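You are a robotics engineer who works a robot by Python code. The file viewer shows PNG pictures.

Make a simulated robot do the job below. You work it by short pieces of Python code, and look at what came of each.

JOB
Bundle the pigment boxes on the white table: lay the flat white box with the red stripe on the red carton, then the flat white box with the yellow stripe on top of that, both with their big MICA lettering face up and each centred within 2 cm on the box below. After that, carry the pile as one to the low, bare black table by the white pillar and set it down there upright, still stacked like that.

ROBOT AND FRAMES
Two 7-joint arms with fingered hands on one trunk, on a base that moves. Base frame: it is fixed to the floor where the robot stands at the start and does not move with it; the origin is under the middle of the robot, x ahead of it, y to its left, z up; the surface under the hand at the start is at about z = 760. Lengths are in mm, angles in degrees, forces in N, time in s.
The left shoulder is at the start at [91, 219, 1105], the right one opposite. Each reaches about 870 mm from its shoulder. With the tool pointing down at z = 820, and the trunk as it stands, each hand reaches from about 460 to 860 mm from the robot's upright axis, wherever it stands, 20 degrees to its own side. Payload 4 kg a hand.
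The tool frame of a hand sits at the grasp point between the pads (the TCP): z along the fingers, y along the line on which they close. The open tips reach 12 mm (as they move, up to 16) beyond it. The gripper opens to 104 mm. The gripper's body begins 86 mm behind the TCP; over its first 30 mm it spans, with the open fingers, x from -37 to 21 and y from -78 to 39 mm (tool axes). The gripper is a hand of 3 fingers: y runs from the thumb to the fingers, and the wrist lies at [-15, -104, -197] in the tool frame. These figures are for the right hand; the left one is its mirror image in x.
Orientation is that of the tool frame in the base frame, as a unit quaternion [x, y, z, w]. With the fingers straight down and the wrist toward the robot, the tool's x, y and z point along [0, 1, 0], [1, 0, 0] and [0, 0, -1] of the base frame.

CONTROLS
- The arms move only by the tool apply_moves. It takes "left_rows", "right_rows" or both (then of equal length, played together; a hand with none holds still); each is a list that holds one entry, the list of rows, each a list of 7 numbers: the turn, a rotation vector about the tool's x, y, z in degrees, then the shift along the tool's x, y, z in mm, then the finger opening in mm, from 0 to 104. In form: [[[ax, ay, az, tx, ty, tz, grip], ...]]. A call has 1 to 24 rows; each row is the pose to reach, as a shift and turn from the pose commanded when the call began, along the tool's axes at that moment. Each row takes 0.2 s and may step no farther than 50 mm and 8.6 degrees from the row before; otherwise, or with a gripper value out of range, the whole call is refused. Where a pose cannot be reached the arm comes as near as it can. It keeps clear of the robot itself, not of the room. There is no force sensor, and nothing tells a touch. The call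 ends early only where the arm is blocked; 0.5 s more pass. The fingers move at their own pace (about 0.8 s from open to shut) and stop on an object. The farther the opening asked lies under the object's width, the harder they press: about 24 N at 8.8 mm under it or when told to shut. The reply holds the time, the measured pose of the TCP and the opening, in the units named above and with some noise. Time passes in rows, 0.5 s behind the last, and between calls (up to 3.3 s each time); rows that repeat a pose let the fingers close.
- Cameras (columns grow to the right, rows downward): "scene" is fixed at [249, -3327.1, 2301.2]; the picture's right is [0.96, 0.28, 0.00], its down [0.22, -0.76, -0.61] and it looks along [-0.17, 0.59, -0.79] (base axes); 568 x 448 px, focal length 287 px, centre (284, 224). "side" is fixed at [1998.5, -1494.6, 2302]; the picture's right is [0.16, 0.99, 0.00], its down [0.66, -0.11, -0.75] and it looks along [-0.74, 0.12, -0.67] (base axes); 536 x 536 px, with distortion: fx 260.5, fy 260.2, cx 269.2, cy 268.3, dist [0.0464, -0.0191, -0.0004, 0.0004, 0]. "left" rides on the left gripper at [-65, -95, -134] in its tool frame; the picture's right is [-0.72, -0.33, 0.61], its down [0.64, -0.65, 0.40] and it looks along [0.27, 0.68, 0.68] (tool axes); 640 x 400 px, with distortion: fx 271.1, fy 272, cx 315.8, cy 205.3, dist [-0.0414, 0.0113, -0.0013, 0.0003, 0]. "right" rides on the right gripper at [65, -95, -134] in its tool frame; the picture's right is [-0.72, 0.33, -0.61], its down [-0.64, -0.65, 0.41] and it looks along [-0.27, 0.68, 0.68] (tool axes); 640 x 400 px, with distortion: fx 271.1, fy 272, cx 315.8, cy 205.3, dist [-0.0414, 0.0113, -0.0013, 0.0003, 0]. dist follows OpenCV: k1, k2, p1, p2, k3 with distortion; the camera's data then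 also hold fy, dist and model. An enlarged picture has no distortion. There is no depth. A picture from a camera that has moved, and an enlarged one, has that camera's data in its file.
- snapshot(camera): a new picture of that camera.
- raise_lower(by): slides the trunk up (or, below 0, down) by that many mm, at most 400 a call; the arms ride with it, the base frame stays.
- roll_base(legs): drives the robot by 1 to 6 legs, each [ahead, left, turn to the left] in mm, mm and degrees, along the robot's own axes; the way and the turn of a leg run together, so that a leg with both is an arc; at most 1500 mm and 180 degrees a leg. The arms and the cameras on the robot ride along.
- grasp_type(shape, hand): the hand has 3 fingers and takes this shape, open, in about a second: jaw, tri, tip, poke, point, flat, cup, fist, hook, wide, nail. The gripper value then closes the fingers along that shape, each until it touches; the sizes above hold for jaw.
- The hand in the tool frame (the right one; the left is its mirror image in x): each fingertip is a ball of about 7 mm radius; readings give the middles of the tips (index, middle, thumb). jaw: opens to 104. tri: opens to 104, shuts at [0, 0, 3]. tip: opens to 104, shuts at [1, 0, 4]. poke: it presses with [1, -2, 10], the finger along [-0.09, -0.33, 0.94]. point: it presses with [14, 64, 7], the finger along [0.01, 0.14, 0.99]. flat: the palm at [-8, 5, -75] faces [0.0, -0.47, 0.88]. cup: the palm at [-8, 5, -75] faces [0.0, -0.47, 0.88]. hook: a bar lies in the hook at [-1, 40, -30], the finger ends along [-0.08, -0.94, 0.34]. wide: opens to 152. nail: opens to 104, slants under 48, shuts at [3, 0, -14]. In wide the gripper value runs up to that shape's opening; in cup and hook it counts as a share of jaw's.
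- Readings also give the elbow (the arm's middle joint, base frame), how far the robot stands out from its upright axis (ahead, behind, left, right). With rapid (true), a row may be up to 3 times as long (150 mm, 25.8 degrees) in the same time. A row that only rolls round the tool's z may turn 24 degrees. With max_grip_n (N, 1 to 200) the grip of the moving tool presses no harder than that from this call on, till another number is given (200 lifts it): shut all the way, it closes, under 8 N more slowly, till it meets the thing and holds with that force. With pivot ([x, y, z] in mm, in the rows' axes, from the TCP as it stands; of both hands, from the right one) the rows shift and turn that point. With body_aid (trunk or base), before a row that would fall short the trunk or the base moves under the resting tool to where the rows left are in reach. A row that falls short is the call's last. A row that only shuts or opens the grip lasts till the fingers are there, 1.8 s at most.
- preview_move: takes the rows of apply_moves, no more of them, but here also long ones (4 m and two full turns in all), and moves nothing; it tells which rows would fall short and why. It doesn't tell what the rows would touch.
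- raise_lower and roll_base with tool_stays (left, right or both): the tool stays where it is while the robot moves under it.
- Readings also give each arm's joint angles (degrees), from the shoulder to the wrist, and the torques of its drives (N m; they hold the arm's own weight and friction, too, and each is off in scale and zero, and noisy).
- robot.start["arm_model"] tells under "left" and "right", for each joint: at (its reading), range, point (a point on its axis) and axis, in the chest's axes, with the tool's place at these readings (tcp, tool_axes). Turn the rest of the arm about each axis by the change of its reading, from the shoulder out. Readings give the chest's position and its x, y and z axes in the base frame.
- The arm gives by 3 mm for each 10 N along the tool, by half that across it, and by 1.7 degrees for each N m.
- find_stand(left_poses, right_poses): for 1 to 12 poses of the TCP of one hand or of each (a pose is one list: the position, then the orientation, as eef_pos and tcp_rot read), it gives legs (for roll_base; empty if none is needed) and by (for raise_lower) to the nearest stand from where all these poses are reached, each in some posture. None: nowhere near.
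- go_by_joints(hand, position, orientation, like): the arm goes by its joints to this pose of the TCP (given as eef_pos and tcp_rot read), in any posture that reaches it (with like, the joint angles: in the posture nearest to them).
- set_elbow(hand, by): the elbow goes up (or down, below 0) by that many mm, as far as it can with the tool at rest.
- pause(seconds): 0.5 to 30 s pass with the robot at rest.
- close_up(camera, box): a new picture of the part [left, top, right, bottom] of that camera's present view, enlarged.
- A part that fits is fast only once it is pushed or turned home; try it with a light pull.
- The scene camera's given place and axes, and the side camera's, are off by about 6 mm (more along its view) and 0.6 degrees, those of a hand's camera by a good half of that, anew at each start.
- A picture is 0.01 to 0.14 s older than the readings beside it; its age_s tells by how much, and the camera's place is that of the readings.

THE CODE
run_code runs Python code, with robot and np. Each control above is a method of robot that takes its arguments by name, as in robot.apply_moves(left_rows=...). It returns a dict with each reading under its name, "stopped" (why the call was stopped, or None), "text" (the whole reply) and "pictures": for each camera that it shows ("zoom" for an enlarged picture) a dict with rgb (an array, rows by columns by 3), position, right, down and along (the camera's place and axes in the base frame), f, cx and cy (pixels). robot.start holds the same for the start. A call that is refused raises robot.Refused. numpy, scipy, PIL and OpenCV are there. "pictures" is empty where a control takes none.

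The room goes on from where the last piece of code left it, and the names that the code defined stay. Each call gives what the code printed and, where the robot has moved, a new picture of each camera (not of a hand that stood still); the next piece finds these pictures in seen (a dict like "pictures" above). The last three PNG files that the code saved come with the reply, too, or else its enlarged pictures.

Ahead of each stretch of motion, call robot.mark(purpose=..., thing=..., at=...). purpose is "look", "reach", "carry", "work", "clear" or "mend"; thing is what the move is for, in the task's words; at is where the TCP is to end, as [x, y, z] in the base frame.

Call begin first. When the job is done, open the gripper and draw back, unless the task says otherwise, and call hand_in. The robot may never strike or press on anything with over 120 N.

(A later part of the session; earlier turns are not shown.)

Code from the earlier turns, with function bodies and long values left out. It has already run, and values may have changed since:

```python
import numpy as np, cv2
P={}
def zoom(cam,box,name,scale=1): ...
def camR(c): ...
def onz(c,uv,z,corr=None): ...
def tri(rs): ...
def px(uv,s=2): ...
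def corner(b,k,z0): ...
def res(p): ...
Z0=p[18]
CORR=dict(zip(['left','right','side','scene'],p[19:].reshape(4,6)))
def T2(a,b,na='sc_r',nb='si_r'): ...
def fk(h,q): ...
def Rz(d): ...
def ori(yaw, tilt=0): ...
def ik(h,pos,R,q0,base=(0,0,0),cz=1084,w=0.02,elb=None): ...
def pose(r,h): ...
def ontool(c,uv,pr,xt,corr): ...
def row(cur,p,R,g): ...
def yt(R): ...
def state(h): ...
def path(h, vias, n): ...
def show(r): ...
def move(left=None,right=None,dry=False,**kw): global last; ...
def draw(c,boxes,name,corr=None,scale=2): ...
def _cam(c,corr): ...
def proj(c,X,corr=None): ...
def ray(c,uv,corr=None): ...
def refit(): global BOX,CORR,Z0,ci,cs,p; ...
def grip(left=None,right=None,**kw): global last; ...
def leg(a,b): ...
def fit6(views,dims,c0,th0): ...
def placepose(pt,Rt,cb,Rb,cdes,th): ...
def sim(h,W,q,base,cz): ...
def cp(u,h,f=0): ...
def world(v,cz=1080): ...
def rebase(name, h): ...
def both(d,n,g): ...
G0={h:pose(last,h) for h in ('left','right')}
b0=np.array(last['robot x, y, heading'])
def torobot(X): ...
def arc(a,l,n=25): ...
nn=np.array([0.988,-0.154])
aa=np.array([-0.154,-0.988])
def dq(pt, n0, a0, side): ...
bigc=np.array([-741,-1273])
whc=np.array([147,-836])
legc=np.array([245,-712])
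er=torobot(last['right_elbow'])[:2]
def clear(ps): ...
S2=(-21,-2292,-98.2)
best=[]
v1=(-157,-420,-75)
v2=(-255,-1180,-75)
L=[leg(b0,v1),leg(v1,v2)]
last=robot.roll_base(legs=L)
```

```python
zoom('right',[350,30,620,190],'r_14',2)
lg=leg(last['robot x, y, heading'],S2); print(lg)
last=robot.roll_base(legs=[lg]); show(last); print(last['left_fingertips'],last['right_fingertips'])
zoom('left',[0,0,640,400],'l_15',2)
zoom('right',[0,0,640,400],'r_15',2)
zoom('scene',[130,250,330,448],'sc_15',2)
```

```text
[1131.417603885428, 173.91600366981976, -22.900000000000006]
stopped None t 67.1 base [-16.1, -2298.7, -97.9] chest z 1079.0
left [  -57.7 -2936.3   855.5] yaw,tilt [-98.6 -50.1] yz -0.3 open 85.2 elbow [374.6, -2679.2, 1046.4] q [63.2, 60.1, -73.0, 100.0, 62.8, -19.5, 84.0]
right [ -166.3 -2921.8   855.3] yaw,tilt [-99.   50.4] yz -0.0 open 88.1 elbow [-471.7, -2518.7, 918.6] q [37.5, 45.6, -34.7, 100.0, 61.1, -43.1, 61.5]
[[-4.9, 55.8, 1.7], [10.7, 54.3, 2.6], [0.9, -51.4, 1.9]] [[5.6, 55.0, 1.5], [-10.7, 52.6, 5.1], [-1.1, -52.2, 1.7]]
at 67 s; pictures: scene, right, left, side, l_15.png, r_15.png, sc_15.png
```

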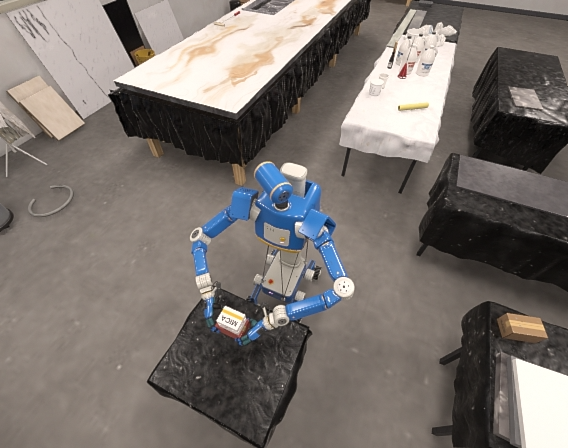

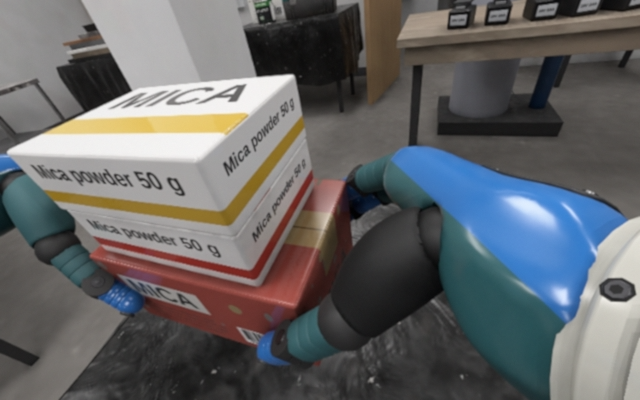

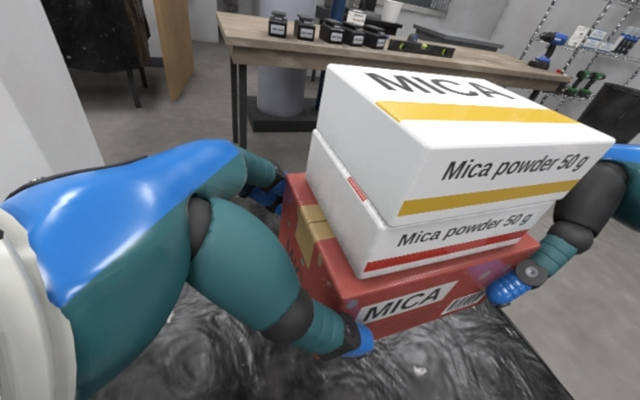

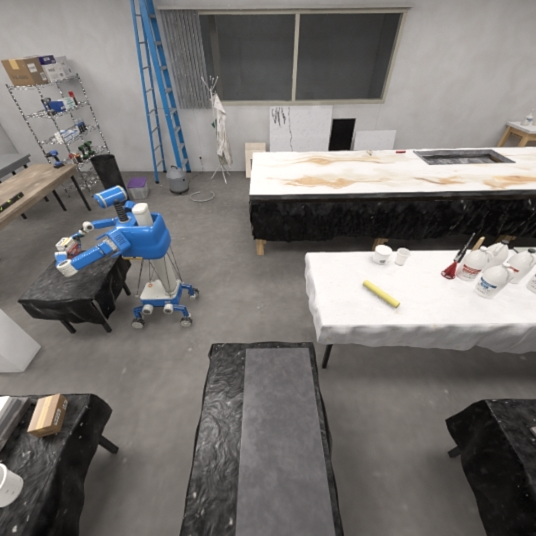

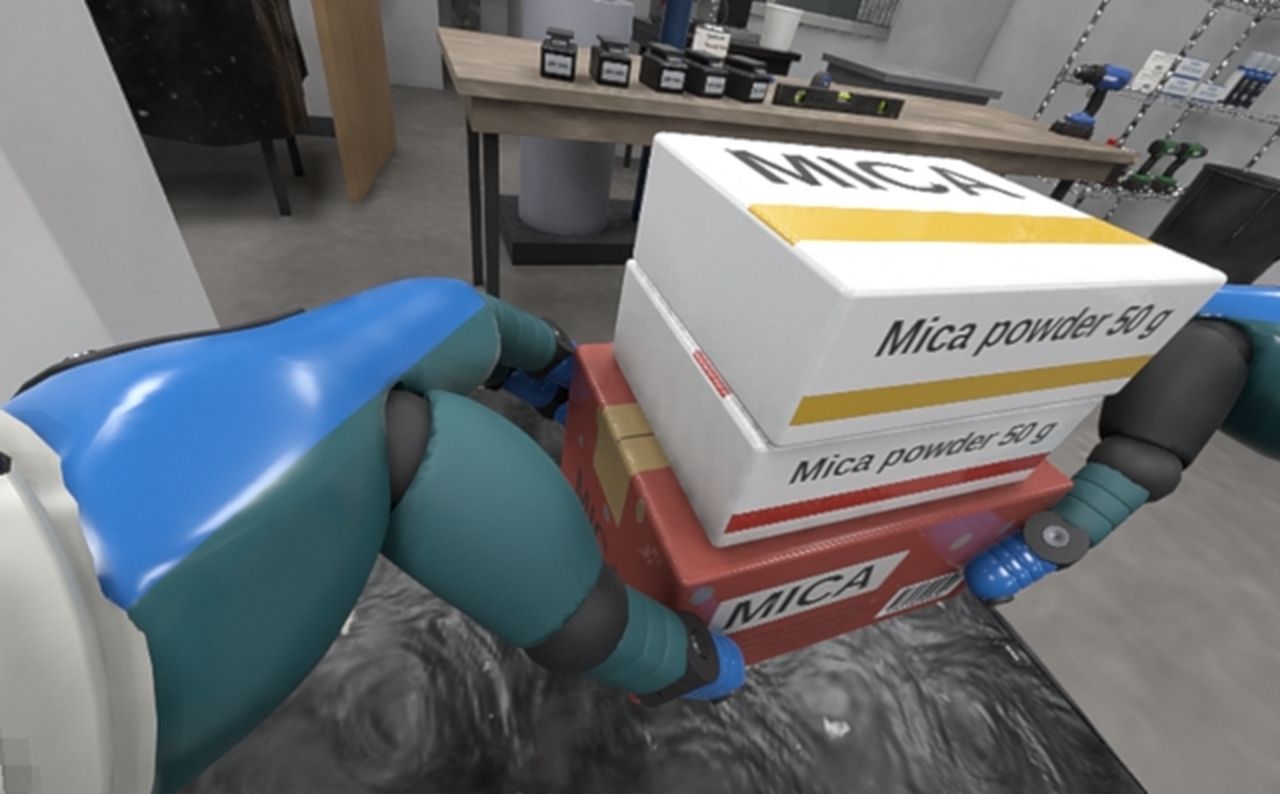

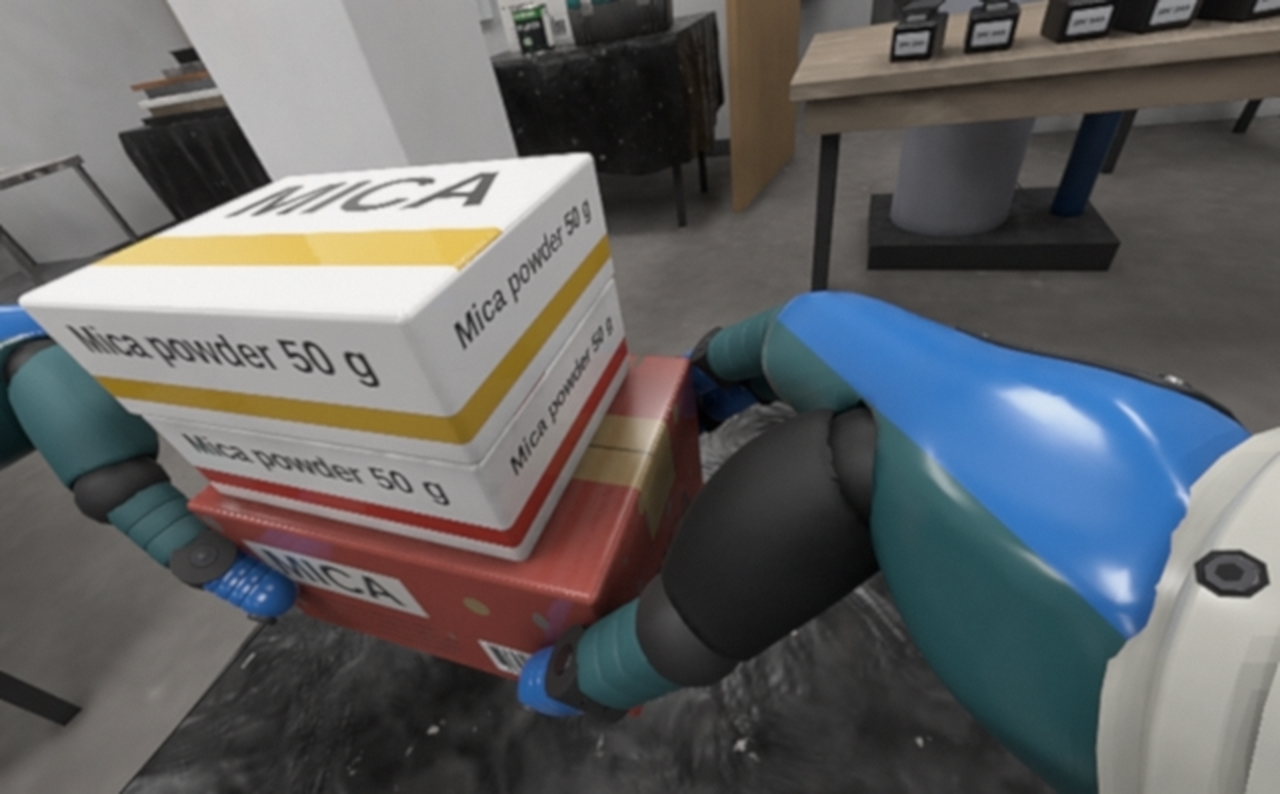

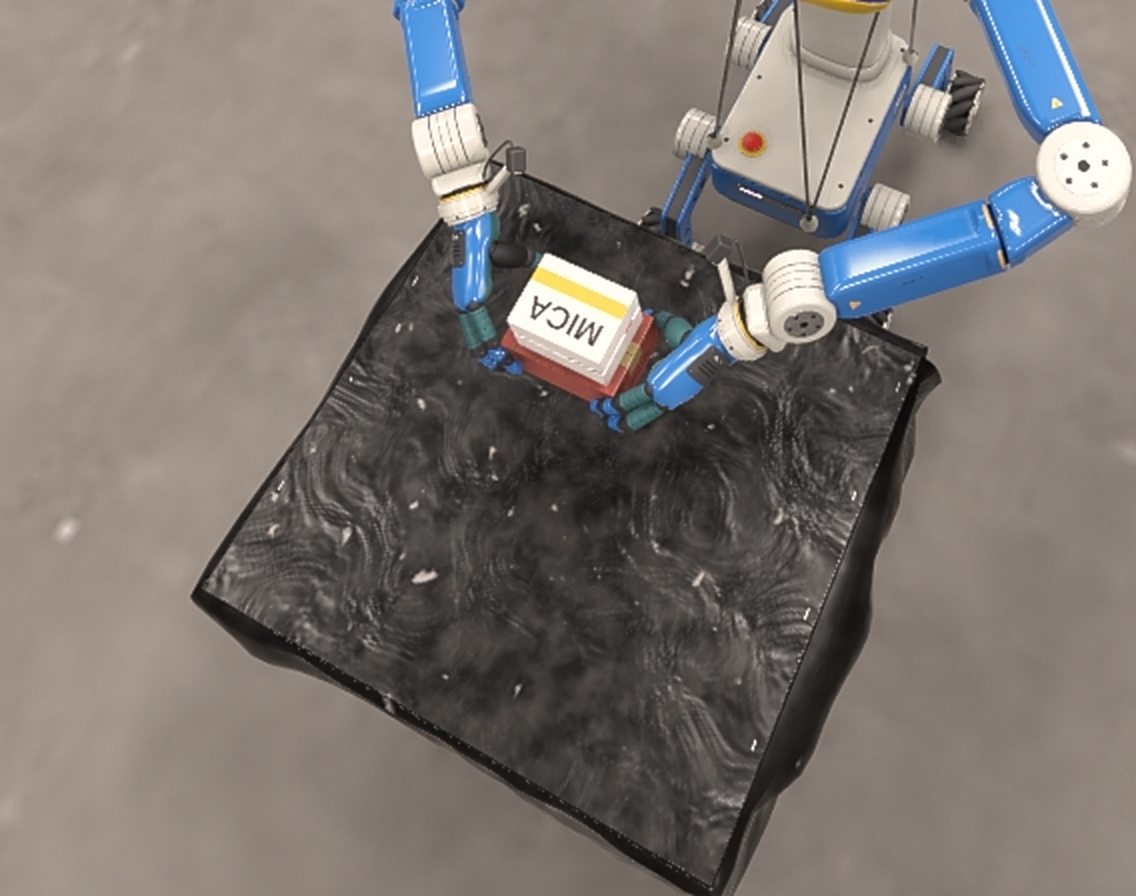

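```python
robot.mark(purpose='carry',thing='the pile of pigment boxes',at=[-166,-2922,635])
last=robot.raise_lower(by=-190); show(last)
zoom('left',[0,0,640,400],'l_16',2)
zoom('right',[0,0,640,400],'r_16',2)
zoom('scene',[205,300,275,360],'sc_16',2)
```

```text
stopped None t 69.9 base [-16.1, -2298.5, -97.9] chest z 888.8
left [  -57.5 -2935.8   665.6] yaw,tilt [-98.6 -50.2] yz -0.2 open 85.2 elbow [374.0, -2675.9, 859.0] q [63.4, 60.1, -73.4, 99.9, 62.9, -19.2, 84.0]
right [ -165.4 -2922.4   667.6] yaw,tilt [-98.9  50.3] yz 0.1 open 87.4 elbow [-468.4, -2519.5, 728.5] q [37.6, 45.6, -34.8, 99.9, 61.3, -42.8, 61.2]
at 70 s; pictures: scene, right, left, side, l_16.png, r_16.png, sc_16.png
```

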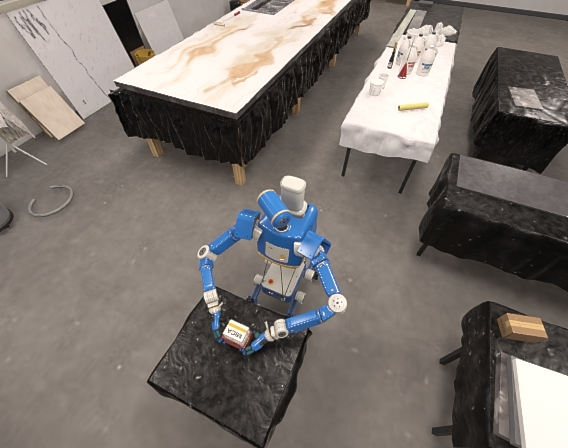

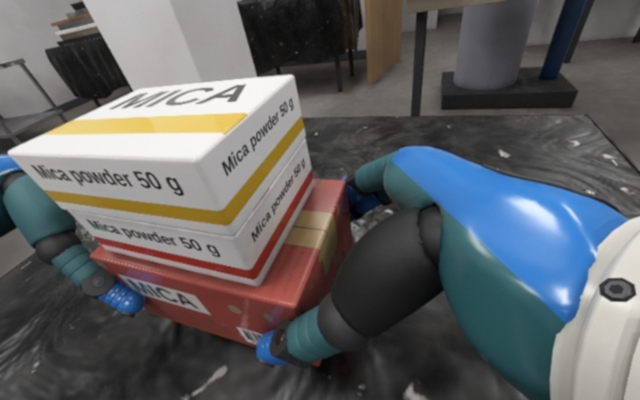

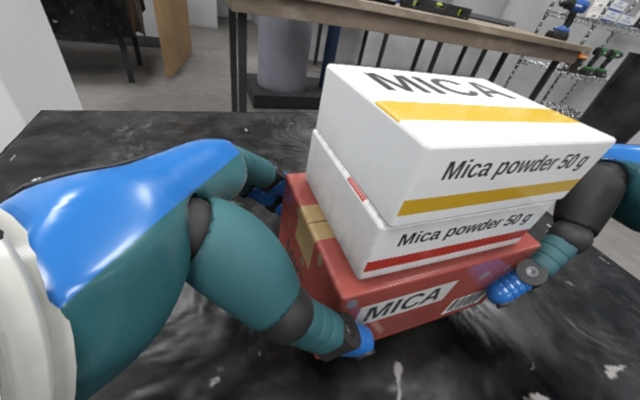

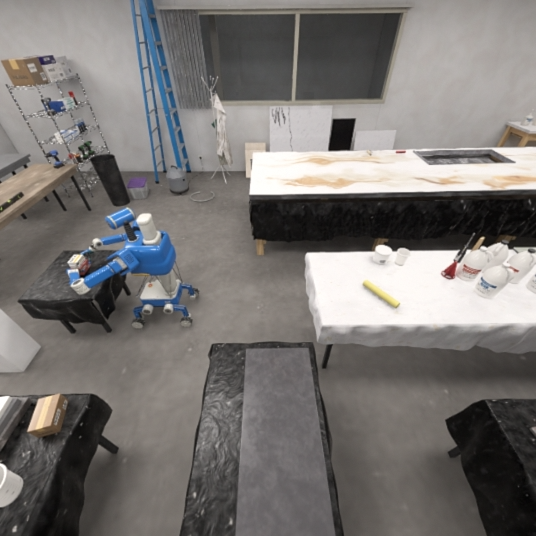

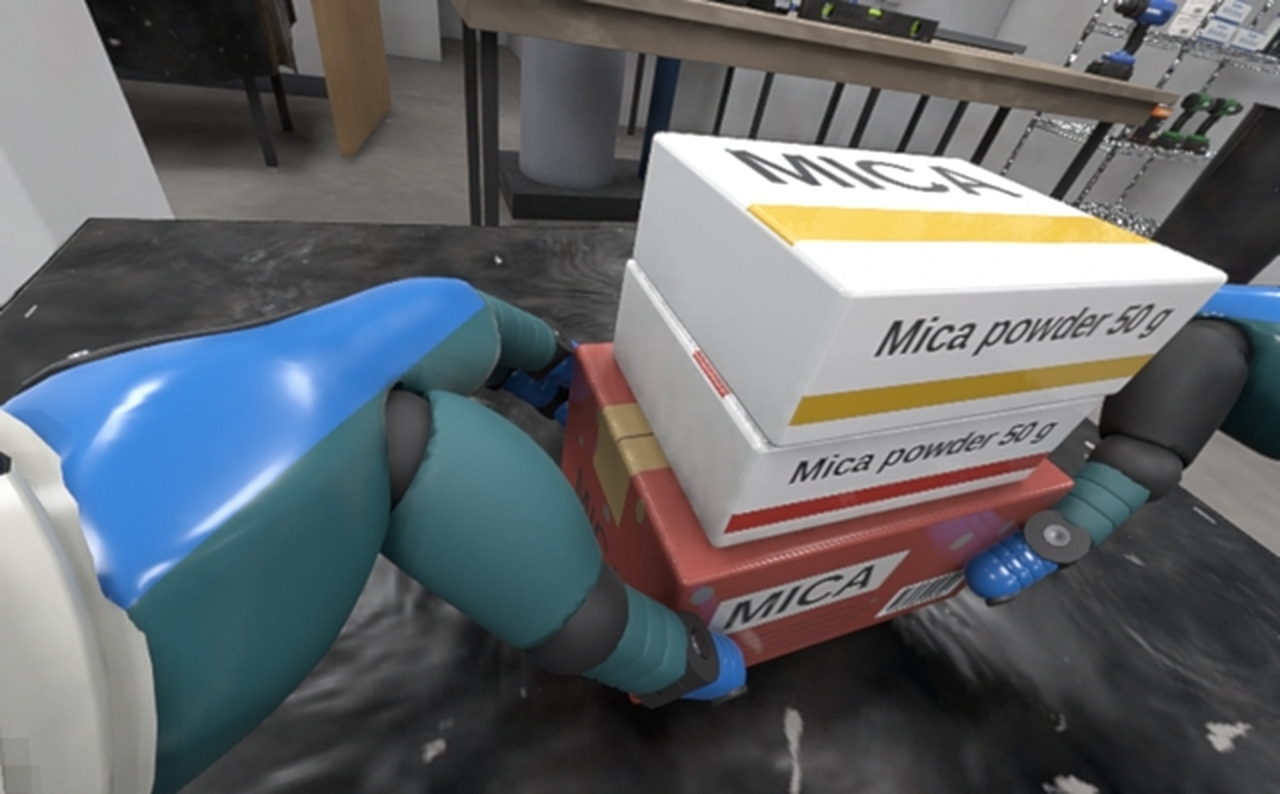

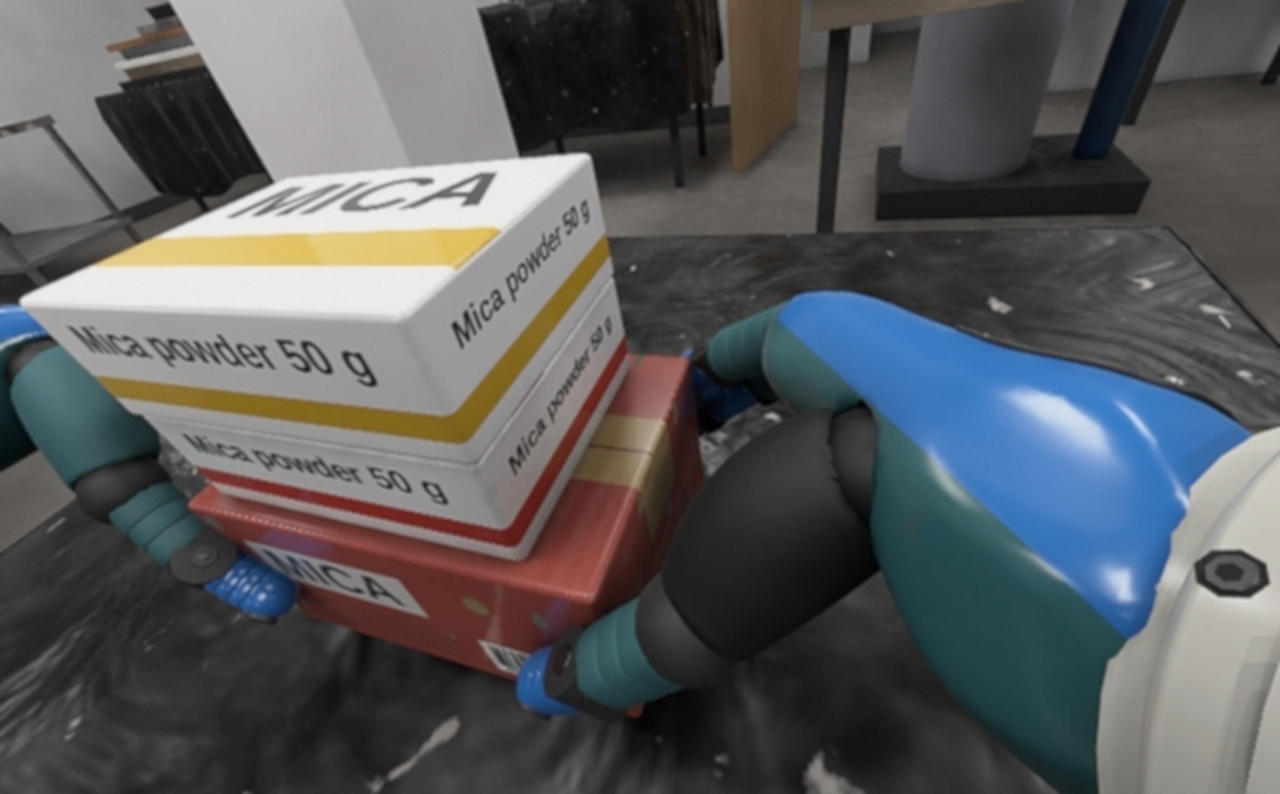

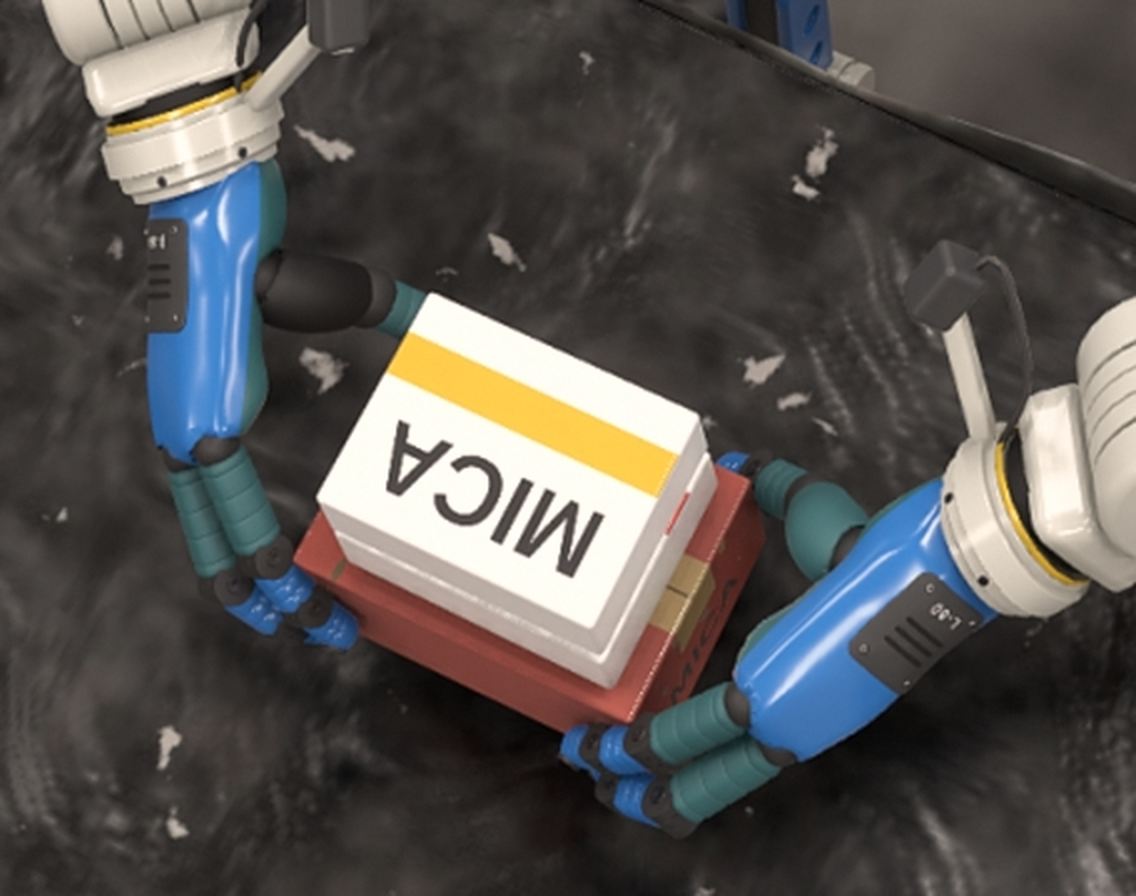

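```python
zoom('side',[45,240,115,300],'si_16',2)
```

```text
at 70 s; pictures: si_16.png
```

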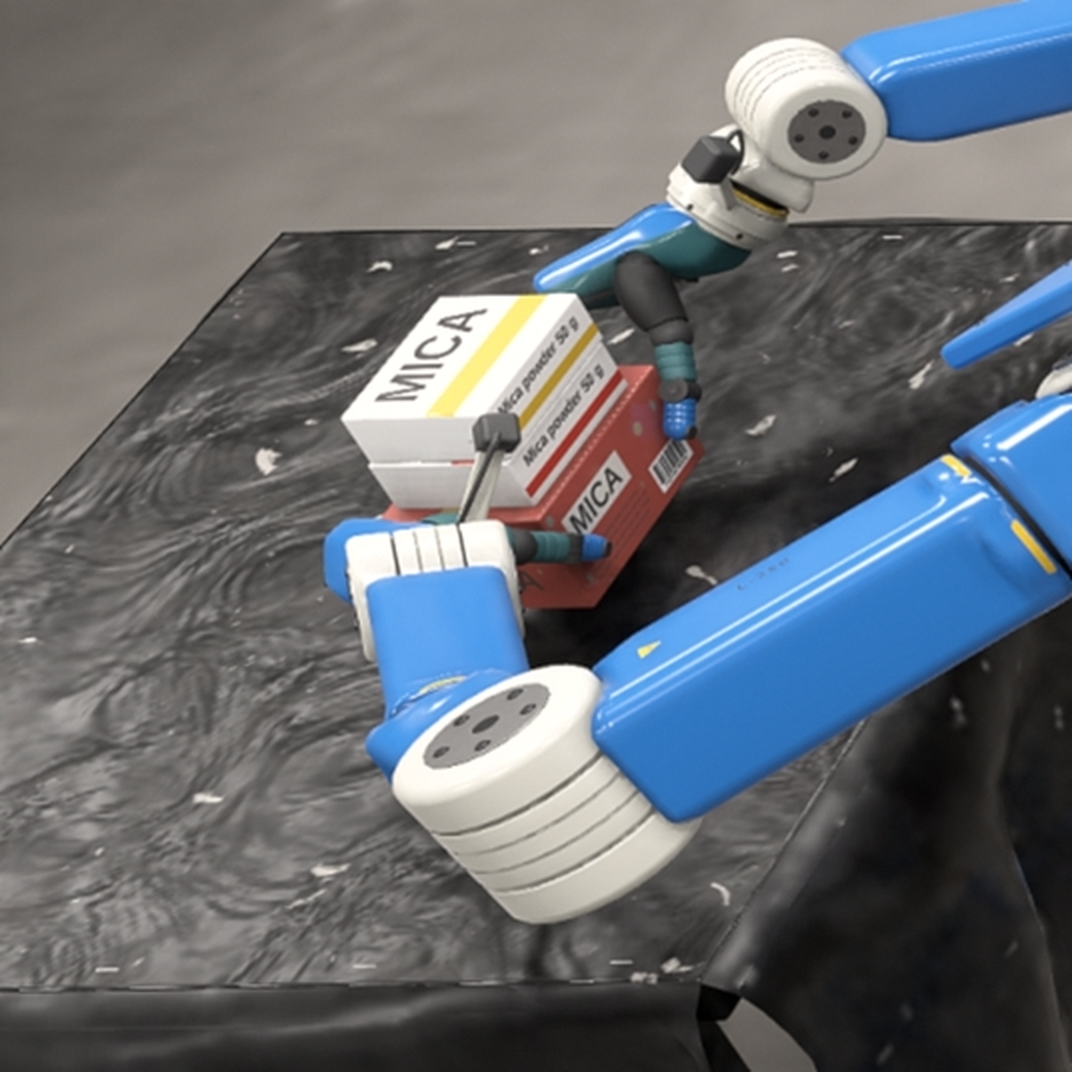

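```python
def T(a,ua,b,ub):
    cam=lambda n:CORR[{'l':'left','r':'right','si':'side','sc':'scene'}[n.split('_')[0]]]
    X,e=tri([ray(P[a],px(ua),cam(a)),ray(P[b],px(ub),cam(b))]); return X,round(float(e[0]),1)
print('fixed: spots',[T('sc_16',a,'si_16',b) for a,b in [((322,367),(762,424)),((503,249),(845,467)),((325,145),(921,377))]])
print('fixed: yellow top',[T('sc_16',a,'si_16',b) for a,b in [((432,293),(577,293)),((316,497),(442,296)),((593,628),(341,418))]])
print('hands: spots',T('l_16',(793,722),'r_16',(447,729)),T('l_16',(1226,735),'r_16',(825,778)))
print('hands: yellow top',T('l_16',(848,293),'r_16',(18,297)),T('l_16',(1229,279),'r_16',(408,318)),T('l_16',(964,157),'r_16',(590,152)))
print('hands: carton top',T('l_16',(687,590),'r_16',(186,505)),T('l_16',(1075,484),'r_16',(592,602)))
print('vertical baseline',T('l_15',(835,727),'l_16',(1226,735)),T('r_15',(741,743),'r_16',(825,778)))
print('TCP z at grasp',G0['left'][0][2],G0['right'][0][2],'table',Z0)
```

```text
fixed: spots [(array([ -238.2, -2872.6,   603.6]), 0.6), (array([ -186.8, -2809.2,   602.8]), 0.9), (array([ -272.6, -2788.4,   601.6]), 1.1)]
fixed: yellow top [(array([ -162.7, -2882. ,   770.7]), 0.4), (array([ -174.5, -2959.8,   770.3]), 0.7), (array([  -65.7, -2975.2,   770.6]), 0.7)]
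hands: spots (array([  -98.9, -2871.2,   600.4]), 0.9) (array([ -213.3, -2829.9,   656.8]), 30.5)
hands: yellow top (array([  -51. , -2897.5,   769.5]), 1.0) (array([ -160.9, -2881.4,   768.9]), 1.6) (array([ -170.2, -2959.4,   770.2]), 2.2)
hands: carton top (array([  -38.7, -2894. ,   698.6]), 0.5) (array([ -176.6, -2874.6,   699.6]), 1.1)
vertical baseline (array([ -148.4, -2843.6,   704.3]), 29.8) (array([ -206.1, -2808.5,   942.8]), 25.1)
TCP z at grasp 795.1 796.5 table 761.1661428902089
at 70 s; pictures: none, as the robot has not moved
```

```python
print(last['left_joint torques'],last['right_joint torques'])
last=robot.apply_moves(**both([0,0,-33],9,72))
show(last); print(last['left_fingertips'],last['right_fingertips']); print(last['left_joint torques'],last['right_joint torques'])
zoom('left',[0,0,640,400],'l_17',2)
zoom('right',[0,0,640,400],'r_17',2)
zoom('side',[62,250,102,285],'si_17',2)
```

```text
[17.13, 3.78, 10.68, 2.4, -0.23, 1.55, -0.07] [15.1, 2.94, 6.57, 4.99, 0.52, 1.26, -0.08]
stopped None t 71.9 base [-16.1, -2298.5, -97.9] chest z 889.8
left [  -57.7 -2936.9   635.2] yaw,tilt [-98.6 -50.4] yz -0.0 open 85.1 elbow [371.1, -2675.3, 834.9] q [60.0, 57.7, -73.2, 97.3, 60.2, -17.1, 83.4]
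right [ -166.2 -2922.4   637.2] yaw,tilt [-98.7  50.2] yz 0.2 open 87.4 elbow [-464.5, -2514.0, 714.7] q [35.5, 44.1, -36.0, 97.4, 60.9, -39.7, 58.3]
[[-5.4, 55.5, 1.5], [11.8, 54.1, 3.4], [-0.5, -51.4, 1.8]] [[6.0, 56.1, 2.3], [-12.3, 52.7, 5.1], [0.7, -51.7, 1.9]]
[15.29, 3.27, 7.05, 2.99, -0.1, 0.73, -0.23] [12.69, 2.92, 3.89, 4.52, 0.69, 0.14, -0.26]
at 72 s; pictures: scene, right, left, side, l_17.png, r_17.png, si_17.png
```

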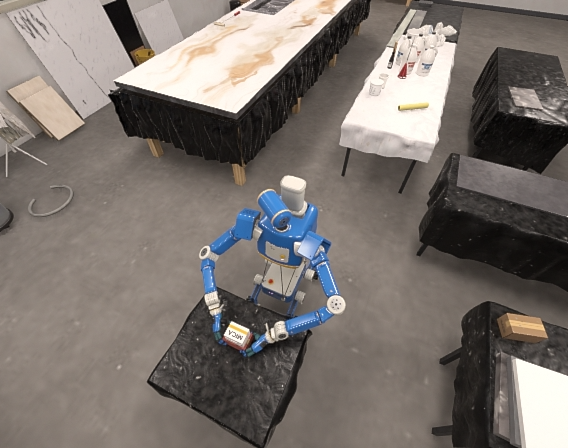

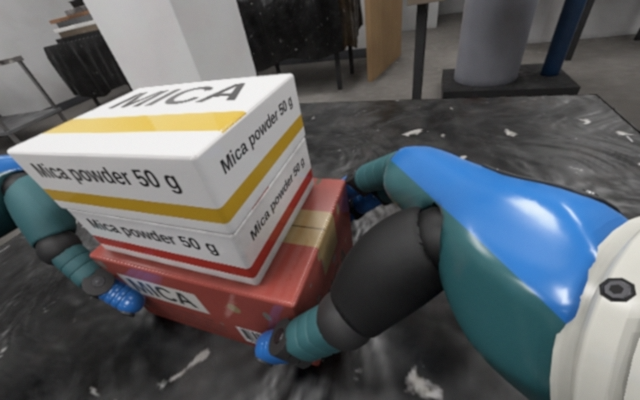

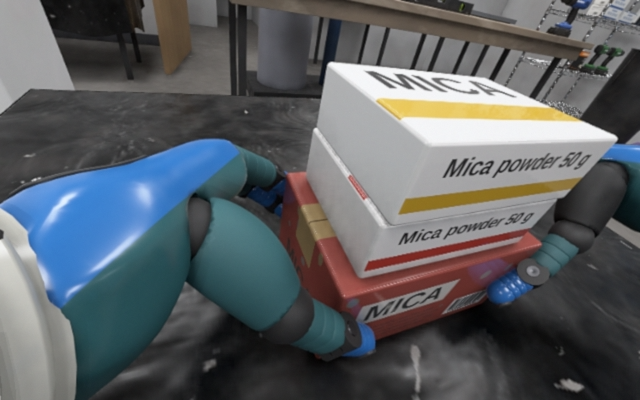

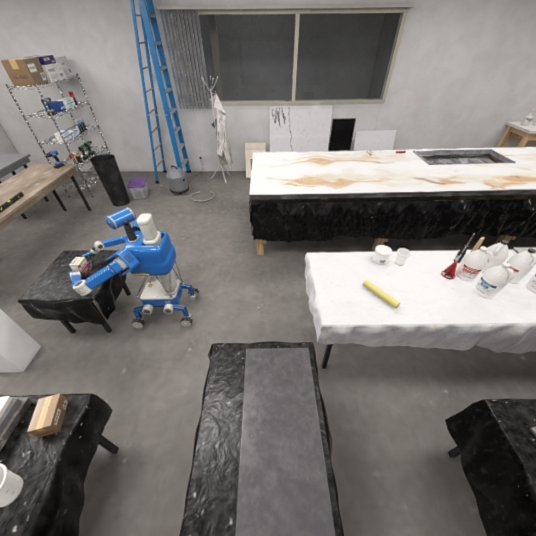

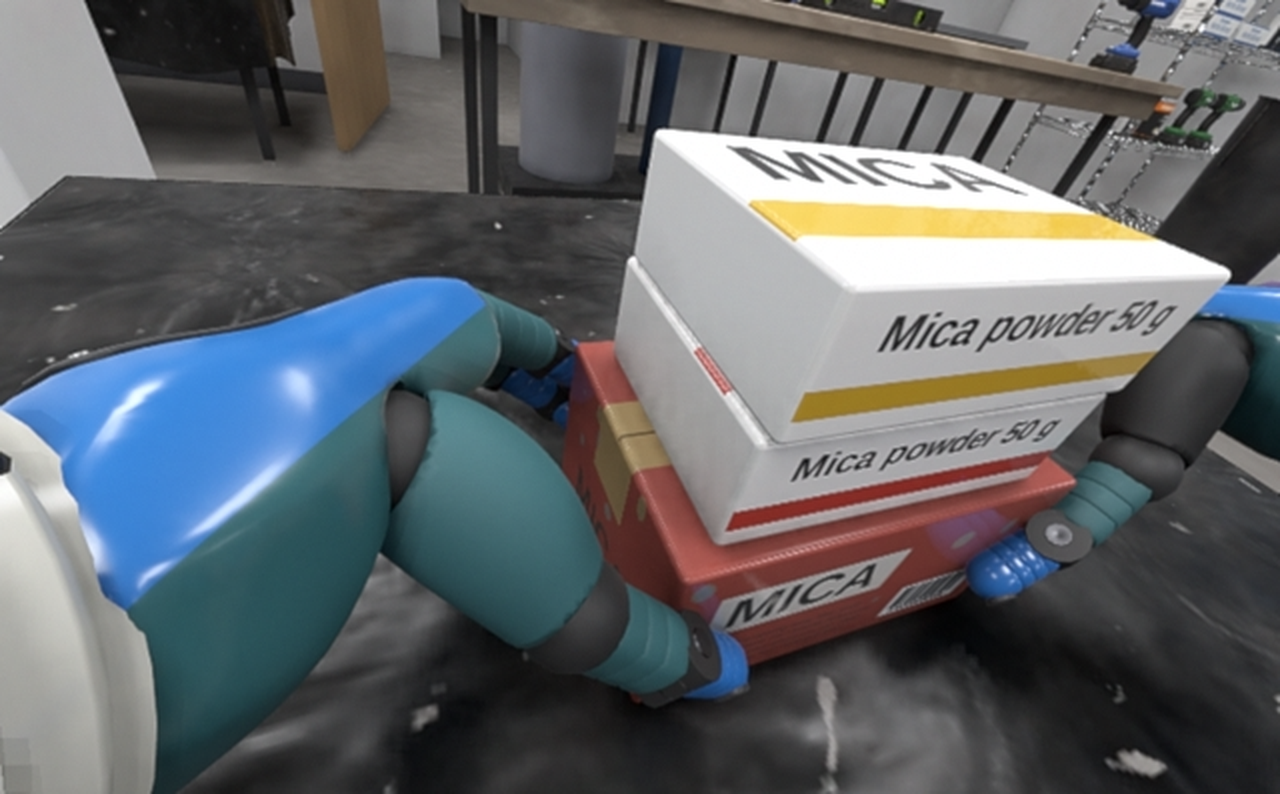

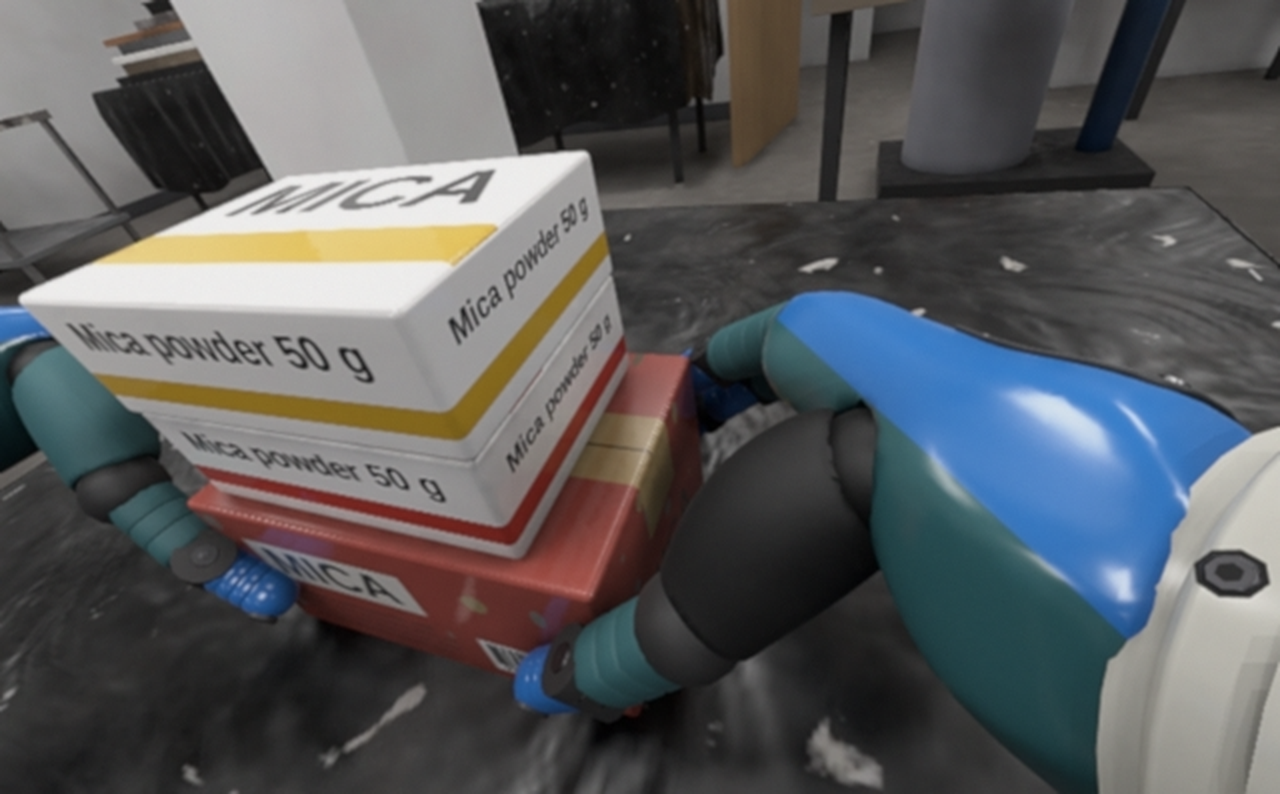

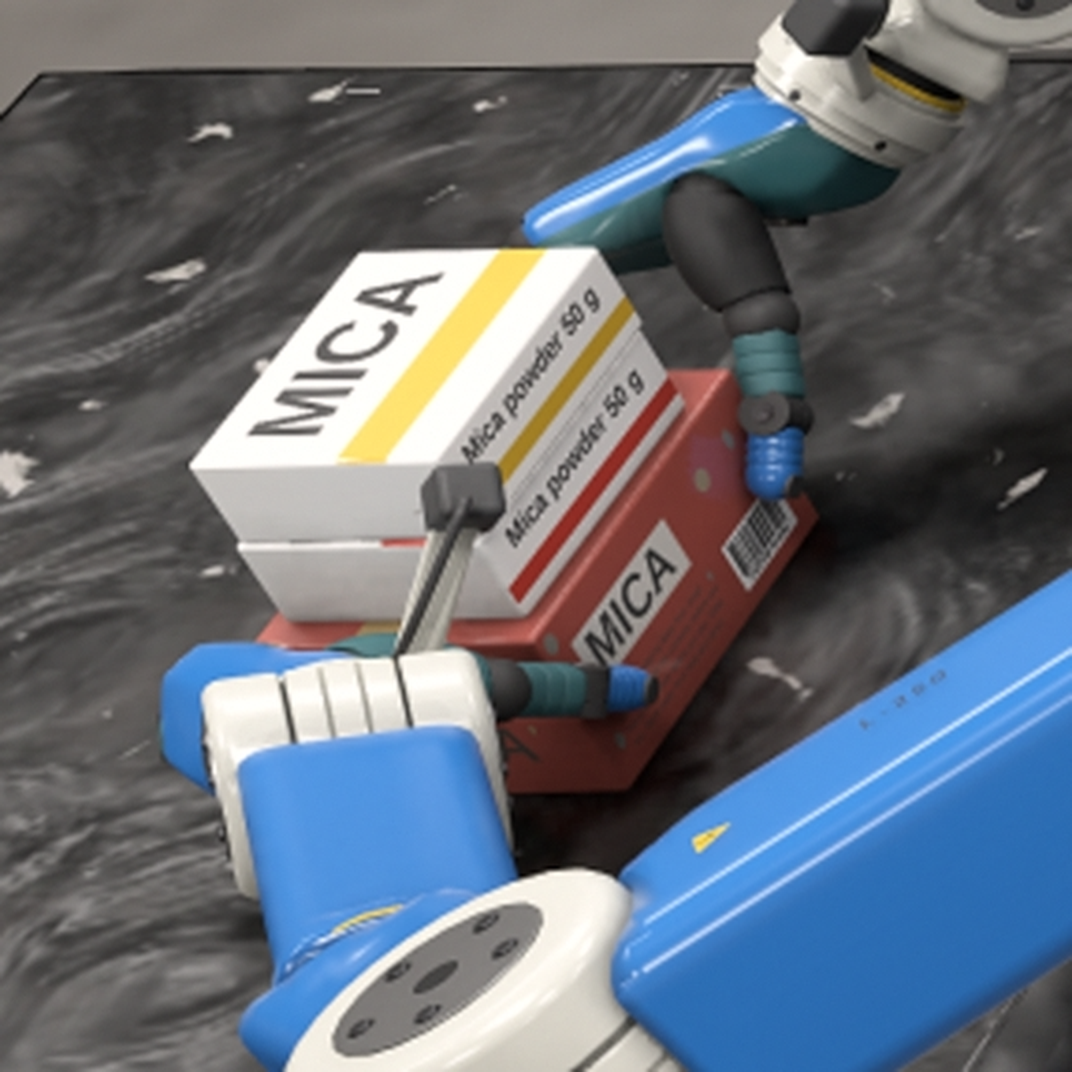

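```python
rows=[[0,0,0,0,0,0,g] for g in (100,114,128,134)]
for s in np.arange(1,11)/10:
    k=3*s*s-2*s**3; rows.append([0,0,0,0,0,float(-140*k),134])
def side(rows,sg): return [[0,0,0,float(sg*30*(r[5]/140)**2),0,r[5],r[6]] for r in rows]
a=dict(left_rows=[side(rows,-1)],right_rows=[side(rows,1)])
pv=robot.preview_move(**a)['text']; print(pv)
if pv.startswith('every'):
    p0,R0_=pose(last,'right')
    robot.mark(purpose='clear',thing='the pile of pigment boxes',at=(p0+R0_@np.array([30,0,-140])).round().tolist())
    last=robot.apply_moves(**a); show(last)
    zoom('scene',[210,305,265,355],'sc_18',2)
    zoom('left',[300,150,640,400],'l_18',2)
    zoom('right',[0,150,340,400],'r_18',2)
```

```text
every row is in reach
left fingertips at the last pose, as now bent (base frame): [[14.0, -3005.0, 749.0], [25.0, -3005.0, 734.0], [34.0, -2900.0, 744.0]]
right fingertips at the last pose, as now bent (base frame): [[-254.0, -2965.0, 749.0], [-263.0, -2961.0, 733.0], [-242.0, -2858.0, 744.0]]
stopped None t 76.9 base [-16.1, -2298.4, -97.9] chest z 891.5
left [   26.9 -2950.1   745.4] yaw,tilt [-98.8 -50.1] yz 0.1 open 132.5 elbow [423.2, -2640.4, 920.3] q [69.1, 74.6, -73.5, 101.4, 104.1, -20.7, 49.0]
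right [ -251.9 -2908.7   745.4] yaw,tilt [-98.5  50. ] yz -0.2 open 134.5 elbow [-515.7, -2490.5, 781.9] q [38.3, 58.1, -26.6, 101.1, 80.5, -47.6, 51.6]
at 77 s; pictures: scene, right, left, side, sc_18.png, l_18.png, r_18.png
```

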